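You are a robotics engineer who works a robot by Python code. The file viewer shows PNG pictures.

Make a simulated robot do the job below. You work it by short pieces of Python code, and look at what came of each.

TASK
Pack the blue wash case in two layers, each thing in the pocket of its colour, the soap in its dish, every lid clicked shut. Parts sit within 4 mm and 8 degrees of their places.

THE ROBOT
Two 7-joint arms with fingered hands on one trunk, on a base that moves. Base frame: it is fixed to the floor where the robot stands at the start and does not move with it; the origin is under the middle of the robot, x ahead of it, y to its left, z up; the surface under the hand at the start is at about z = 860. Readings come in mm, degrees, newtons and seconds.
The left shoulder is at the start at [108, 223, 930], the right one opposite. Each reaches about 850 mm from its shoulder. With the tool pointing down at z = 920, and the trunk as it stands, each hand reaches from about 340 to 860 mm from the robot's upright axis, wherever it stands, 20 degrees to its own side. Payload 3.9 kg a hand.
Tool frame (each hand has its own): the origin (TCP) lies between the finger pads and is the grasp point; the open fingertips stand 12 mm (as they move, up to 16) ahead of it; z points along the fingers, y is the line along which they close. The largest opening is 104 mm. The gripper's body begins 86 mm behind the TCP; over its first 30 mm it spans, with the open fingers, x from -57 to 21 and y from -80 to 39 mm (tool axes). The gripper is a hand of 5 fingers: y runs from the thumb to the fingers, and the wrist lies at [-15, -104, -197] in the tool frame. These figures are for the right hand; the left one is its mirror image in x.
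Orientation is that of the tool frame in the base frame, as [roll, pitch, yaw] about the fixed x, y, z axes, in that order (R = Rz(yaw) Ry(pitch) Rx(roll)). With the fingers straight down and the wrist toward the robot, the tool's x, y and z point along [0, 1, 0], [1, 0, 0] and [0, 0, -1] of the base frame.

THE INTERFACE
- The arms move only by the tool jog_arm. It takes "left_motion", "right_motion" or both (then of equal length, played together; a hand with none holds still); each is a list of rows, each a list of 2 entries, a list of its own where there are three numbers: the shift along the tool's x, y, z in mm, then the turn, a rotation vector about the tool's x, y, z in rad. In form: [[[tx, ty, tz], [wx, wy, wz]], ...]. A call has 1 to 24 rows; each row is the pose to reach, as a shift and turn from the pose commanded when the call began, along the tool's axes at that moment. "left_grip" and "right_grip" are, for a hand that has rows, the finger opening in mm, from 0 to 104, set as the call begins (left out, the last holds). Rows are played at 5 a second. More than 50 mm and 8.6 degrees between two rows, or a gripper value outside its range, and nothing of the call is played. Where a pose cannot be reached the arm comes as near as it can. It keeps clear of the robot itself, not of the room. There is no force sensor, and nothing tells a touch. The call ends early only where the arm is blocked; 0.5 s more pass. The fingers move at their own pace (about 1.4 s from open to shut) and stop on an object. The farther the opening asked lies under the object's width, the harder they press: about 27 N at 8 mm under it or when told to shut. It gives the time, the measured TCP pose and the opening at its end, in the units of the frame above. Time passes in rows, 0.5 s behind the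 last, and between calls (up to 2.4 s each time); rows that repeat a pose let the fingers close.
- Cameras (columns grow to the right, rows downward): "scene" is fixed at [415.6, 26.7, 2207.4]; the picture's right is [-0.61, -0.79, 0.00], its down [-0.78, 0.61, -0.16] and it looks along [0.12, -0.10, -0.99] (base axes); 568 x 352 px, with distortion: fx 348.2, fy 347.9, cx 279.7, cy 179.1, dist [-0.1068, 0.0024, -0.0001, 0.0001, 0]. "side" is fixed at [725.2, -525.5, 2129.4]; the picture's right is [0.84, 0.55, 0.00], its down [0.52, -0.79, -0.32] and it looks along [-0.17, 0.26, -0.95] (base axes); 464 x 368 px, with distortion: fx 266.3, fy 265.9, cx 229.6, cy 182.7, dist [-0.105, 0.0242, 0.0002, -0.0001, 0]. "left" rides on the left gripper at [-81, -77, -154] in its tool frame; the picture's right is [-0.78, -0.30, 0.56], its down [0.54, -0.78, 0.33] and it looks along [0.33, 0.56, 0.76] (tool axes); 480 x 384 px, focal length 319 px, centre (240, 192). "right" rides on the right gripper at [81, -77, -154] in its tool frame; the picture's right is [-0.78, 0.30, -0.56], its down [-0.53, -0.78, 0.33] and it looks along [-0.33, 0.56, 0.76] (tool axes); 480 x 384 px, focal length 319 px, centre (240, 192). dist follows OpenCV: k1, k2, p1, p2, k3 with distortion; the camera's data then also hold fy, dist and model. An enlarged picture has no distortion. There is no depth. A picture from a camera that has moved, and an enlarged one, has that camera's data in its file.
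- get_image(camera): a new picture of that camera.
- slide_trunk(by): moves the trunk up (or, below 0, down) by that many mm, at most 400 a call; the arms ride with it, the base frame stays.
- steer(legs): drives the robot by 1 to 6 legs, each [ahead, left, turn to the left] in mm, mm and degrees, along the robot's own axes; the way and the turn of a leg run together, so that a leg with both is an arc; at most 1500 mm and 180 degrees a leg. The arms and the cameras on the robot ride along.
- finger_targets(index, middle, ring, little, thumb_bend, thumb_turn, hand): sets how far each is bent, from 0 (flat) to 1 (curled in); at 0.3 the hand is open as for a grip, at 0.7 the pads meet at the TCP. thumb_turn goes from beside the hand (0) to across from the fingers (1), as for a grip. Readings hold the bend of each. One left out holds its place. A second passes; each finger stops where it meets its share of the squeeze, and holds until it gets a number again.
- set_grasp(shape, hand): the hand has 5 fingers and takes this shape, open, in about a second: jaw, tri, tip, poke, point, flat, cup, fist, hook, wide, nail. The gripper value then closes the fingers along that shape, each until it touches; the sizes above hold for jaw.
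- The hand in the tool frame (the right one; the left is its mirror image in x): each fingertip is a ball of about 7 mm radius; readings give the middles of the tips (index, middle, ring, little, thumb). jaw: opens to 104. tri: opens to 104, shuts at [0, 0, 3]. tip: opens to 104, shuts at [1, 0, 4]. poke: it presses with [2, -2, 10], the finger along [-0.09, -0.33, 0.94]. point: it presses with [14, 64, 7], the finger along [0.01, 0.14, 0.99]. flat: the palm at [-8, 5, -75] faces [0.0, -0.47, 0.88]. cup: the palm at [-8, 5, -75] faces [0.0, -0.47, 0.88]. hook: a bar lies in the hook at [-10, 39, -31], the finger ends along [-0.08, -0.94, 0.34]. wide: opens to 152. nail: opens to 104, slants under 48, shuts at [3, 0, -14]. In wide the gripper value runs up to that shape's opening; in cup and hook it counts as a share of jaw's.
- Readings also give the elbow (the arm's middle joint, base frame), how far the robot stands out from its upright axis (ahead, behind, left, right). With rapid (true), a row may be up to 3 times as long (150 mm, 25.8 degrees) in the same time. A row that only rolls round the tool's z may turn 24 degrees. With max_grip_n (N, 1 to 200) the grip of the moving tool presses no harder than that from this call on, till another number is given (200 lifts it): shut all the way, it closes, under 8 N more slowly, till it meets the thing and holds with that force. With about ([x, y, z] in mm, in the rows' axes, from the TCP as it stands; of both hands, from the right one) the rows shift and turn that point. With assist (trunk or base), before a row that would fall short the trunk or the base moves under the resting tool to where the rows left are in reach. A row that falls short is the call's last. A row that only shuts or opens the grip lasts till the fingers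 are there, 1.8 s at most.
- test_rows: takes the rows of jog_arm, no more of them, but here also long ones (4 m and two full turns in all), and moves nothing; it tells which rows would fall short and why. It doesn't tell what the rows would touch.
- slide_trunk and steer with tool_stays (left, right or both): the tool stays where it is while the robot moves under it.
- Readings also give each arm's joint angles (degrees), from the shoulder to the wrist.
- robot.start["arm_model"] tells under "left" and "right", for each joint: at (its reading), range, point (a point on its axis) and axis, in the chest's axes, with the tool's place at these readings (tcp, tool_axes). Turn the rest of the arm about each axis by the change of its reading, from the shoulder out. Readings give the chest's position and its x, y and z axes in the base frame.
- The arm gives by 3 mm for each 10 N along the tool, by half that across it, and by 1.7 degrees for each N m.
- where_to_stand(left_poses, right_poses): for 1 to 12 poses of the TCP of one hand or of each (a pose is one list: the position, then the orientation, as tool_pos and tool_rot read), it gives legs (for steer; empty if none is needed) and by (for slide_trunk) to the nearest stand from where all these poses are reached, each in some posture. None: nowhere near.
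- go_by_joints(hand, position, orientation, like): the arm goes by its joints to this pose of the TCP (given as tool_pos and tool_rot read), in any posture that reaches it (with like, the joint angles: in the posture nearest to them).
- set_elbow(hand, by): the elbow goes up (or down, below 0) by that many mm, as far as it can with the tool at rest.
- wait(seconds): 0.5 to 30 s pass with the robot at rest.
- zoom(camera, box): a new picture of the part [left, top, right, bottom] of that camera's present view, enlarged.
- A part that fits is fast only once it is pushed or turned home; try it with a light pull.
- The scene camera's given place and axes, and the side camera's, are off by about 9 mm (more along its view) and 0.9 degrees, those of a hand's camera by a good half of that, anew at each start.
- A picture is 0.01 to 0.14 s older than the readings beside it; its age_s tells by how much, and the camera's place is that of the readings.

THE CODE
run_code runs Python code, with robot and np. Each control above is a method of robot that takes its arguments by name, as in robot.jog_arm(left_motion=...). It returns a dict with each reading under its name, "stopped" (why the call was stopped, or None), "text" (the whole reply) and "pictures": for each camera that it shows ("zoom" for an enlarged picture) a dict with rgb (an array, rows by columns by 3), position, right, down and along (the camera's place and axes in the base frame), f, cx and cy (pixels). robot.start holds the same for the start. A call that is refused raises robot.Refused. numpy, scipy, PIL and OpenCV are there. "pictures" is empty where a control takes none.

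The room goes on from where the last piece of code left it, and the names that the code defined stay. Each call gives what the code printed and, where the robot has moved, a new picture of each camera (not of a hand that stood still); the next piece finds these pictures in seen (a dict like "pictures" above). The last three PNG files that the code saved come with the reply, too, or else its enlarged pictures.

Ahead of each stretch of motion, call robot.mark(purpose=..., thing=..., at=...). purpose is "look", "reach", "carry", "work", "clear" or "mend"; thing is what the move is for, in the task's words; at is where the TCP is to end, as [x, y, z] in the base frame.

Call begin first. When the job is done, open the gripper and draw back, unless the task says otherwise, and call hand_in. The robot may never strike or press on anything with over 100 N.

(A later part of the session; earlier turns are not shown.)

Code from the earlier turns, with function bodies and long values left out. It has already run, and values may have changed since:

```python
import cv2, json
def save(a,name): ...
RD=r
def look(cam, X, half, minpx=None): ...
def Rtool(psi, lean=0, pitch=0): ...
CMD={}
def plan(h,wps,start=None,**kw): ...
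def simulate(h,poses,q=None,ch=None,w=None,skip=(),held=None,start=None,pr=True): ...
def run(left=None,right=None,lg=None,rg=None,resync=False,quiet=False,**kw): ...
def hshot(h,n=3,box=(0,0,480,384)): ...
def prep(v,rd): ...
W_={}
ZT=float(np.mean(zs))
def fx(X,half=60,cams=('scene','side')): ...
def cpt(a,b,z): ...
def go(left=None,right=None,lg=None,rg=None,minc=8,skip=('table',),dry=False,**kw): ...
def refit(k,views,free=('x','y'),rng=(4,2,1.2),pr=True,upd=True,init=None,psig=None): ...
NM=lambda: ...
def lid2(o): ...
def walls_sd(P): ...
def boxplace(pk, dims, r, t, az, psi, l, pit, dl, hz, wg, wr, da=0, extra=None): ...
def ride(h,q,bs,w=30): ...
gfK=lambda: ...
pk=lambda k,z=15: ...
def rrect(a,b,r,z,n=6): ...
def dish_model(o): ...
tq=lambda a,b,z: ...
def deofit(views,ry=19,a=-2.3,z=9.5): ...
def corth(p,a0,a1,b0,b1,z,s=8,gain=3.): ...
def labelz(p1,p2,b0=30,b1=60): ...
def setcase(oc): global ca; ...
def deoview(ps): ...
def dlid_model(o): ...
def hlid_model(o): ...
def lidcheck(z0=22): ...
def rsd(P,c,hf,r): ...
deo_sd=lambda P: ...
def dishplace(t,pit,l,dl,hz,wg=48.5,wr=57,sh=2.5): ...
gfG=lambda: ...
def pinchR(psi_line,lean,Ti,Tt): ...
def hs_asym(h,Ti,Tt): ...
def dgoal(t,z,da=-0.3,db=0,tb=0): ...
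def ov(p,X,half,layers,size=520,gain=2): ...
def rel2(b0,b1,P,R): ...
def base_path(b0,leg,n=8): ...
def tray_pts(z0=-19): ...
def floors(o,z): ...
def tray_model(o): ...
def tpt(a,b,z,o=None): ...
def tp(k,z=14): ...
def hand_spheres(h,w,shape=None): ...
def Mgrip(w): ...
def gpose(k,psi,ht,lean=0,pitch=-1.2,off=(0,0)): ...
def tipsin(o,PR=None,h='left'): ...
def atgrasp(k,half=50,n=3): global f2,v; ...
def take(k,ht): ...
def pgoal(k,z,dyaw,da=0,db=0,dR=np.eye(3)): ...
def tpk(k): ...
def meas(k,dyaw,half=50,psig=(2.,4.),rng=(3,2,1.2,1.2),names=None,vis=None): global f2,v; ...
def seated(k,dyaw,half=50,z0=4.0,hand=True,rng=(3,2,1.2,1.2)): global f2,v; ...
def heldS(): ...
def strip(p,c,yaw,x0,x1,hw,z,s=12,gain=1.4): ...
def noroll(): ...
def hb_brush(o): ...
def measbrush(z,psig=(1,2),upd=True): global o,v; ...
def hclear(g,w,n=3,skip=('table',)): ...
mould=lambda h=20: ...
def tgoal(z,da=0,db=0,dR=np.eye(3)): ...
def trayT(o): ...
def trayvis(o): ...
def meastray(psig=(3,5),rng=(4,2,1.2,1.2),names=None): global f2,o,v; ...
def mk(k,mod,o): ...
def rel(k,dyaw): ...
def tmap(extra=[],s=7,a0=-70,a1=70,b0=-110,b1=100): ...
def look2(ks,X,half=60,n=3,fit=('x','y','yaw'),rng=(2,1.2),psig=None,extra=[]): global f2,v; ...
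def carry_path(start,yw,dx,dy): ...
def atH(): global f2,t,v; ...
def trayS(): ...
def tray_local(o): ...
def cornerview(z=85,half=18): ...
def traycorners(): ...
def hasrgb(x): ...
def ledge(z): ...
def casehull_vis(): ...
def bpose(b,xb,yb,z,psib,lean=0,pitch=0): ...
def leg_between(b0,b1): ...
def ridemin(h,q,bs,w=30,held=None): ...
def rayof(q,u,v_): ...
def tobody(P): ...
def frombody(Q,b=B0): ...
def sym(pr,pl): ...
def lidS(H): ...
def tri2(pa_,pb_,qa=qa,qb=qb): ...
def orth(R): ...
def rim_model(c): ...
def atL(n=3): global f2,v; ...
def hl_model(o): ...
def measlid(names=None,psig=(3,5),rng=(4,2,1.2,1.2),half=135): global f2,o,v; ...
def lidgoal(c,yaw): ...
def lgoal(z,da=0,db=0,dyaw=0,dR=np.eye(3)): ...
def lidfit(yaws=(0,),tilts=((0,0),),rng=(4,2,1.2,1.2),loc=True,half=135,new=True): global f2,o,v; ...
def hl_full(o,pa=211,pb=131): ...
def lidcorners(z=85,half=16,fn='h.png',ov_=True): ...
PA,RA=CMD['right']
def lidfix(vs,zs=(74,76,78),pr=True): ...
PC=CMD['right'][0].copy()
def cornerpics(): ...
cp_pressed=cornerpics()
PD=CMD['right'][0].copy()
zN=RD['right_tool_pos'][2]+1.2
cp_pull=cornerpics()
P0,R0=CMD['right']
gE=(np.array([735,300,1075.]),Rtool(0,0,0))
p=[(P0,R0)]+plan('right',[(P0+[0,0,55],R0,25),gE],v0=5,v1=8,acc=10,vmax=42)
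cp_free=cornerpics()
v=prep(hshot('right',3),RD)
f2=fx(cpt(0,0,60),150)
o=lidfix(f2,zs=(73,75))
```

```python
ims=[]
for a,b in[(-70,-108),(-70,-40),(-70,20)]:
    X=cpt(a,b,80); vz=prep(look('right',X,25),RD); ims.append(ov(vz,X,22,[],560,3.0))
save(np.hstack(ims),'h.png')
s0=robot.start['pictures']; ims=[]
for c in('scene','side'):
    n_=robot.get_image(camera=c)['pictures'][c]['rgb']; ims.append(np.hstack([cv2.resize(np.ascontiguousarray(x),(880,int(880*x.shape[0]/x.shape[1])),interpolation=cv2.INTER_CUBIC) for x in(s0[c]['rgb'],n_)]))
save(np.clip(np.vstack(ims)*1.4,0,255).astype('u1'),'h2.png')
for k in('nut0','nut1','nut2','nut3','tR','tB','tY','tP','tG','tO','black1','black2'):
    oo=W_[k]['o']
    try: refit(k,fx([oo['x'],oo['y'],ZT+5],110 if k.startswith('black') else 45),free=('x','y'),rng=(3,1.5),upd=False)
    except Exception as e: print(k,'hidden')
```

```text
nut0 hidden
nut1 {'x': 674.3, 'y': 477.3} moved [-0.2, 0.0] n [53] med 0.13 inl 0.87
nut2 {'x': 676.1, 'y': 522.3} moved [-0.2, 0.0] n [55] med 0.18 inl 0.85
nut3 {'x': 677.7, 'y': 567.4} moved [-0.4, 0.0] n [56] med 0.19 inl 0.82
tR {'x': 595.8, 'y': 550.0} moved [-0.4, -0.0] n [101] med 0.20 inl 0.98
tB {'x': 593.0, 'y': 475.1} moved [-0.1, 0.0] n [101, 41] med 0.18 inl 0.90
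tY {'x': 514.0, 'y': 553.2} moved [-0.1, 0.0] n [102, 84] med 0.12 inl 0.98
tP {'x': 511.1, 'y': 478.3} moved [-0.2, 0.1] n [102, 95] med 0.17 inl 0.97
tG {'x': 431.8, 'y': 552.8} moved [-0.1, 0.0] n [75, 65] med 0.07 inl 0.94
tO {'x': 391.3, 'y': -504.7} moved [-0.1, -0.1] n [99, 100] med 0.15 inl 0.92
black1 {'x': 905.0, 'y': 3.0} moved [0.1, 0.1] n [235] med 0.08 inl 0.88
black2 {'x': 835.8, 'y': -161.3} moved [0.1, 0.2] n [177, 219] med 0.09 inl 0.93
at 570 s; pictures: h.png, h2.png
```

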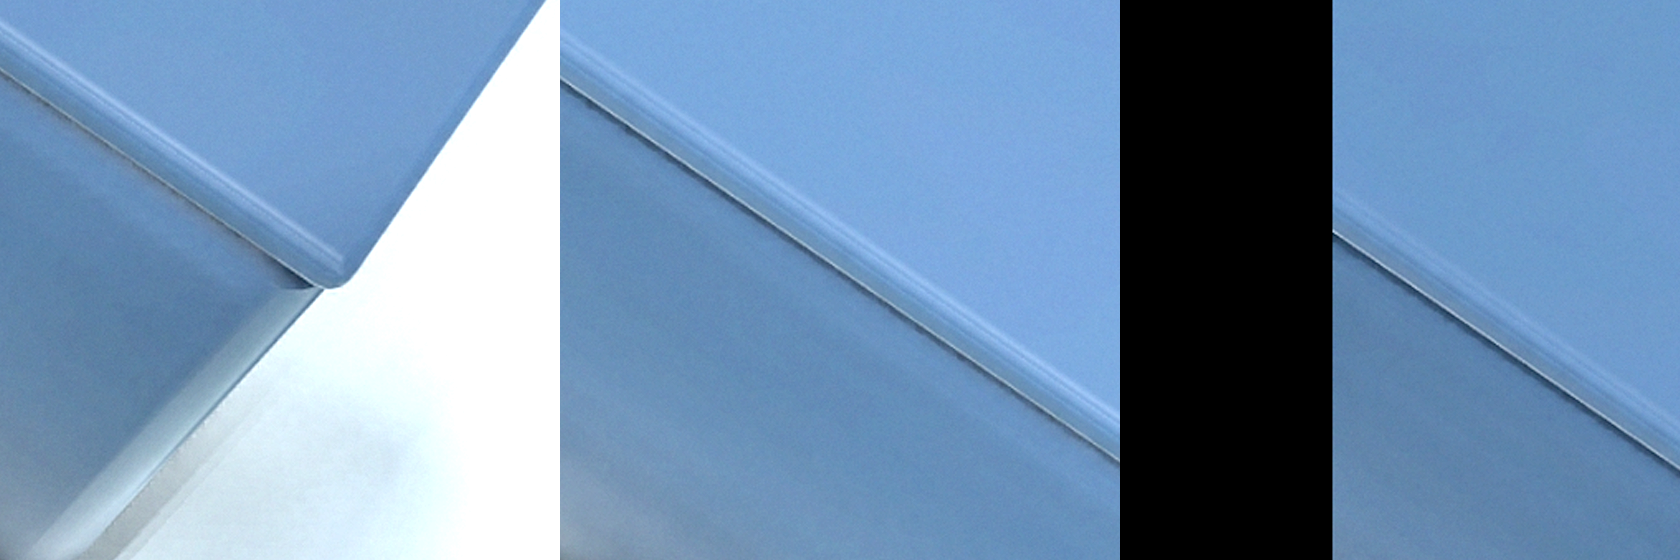

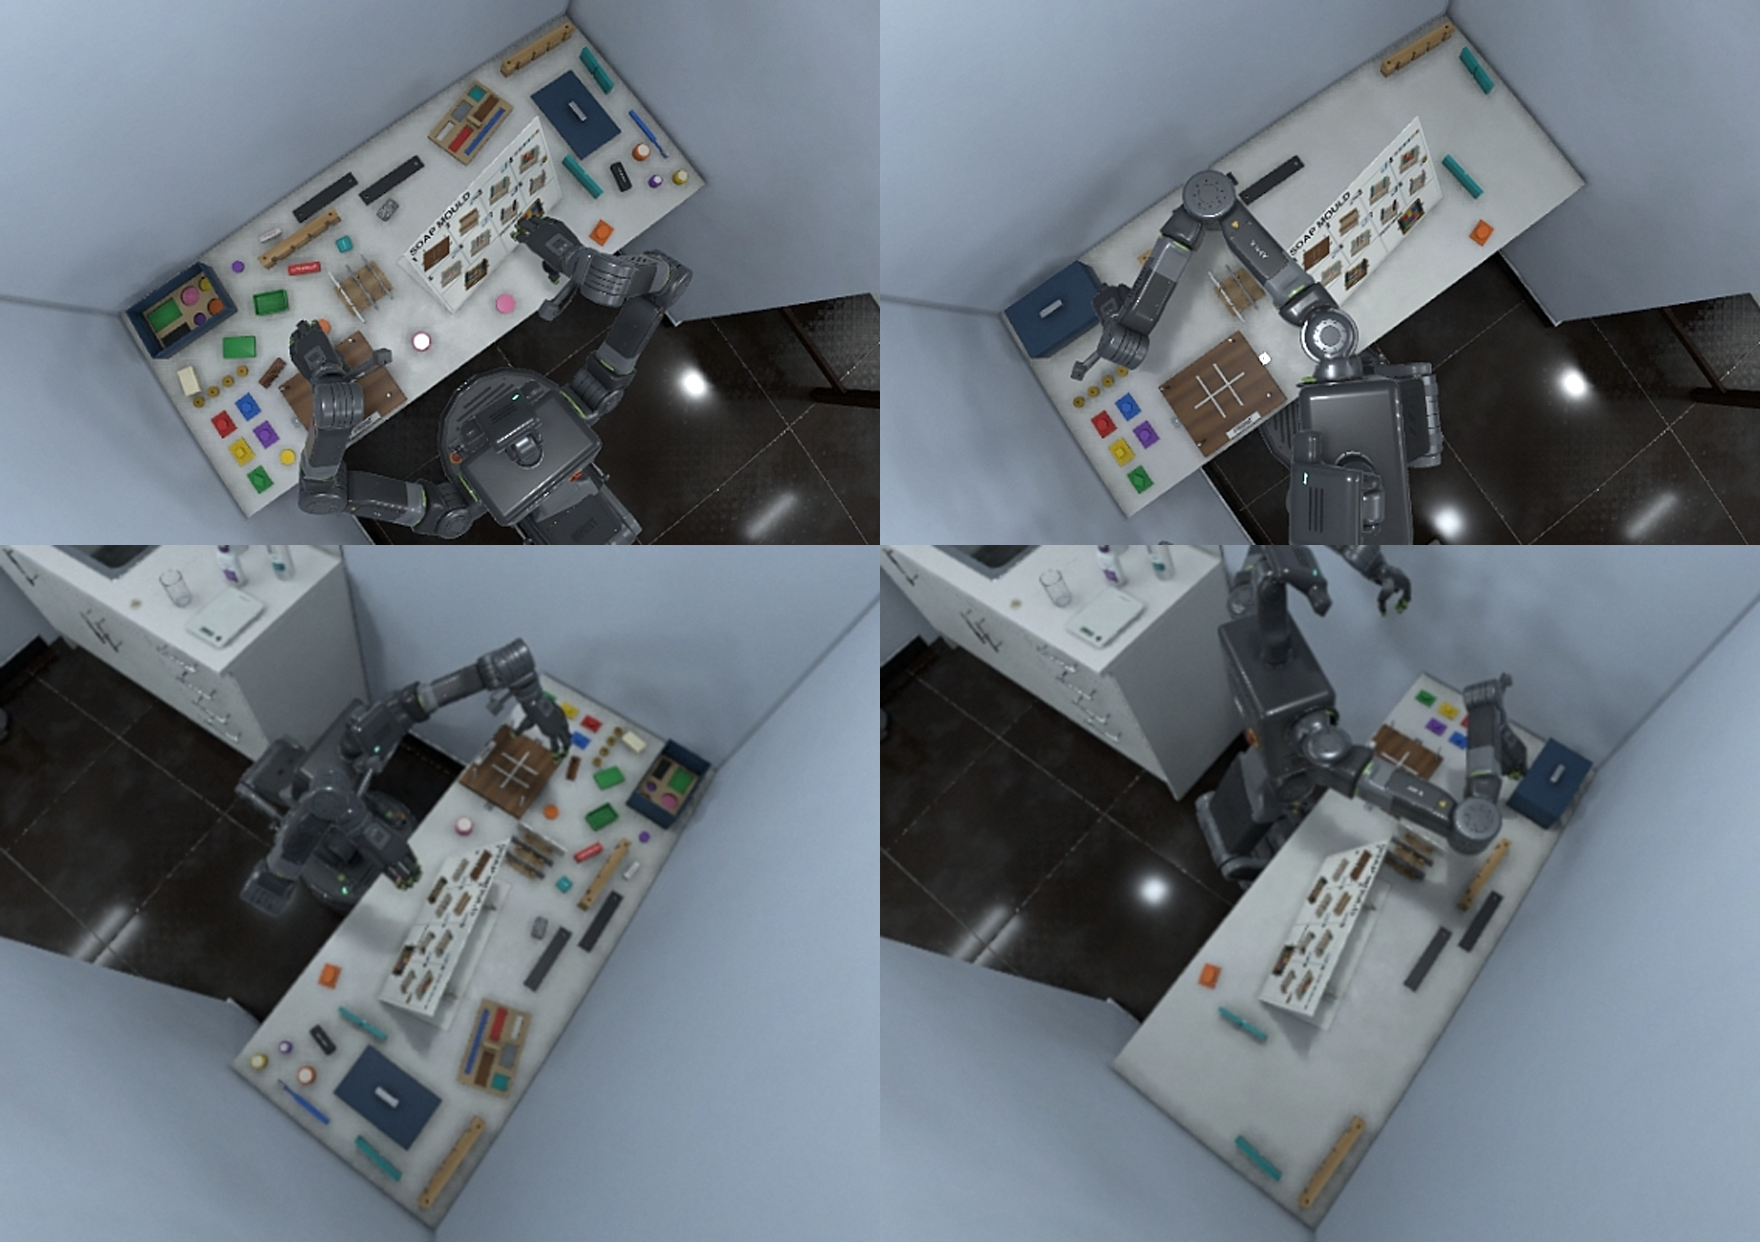

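Request:
hand_in()

```text
Handed in.
```

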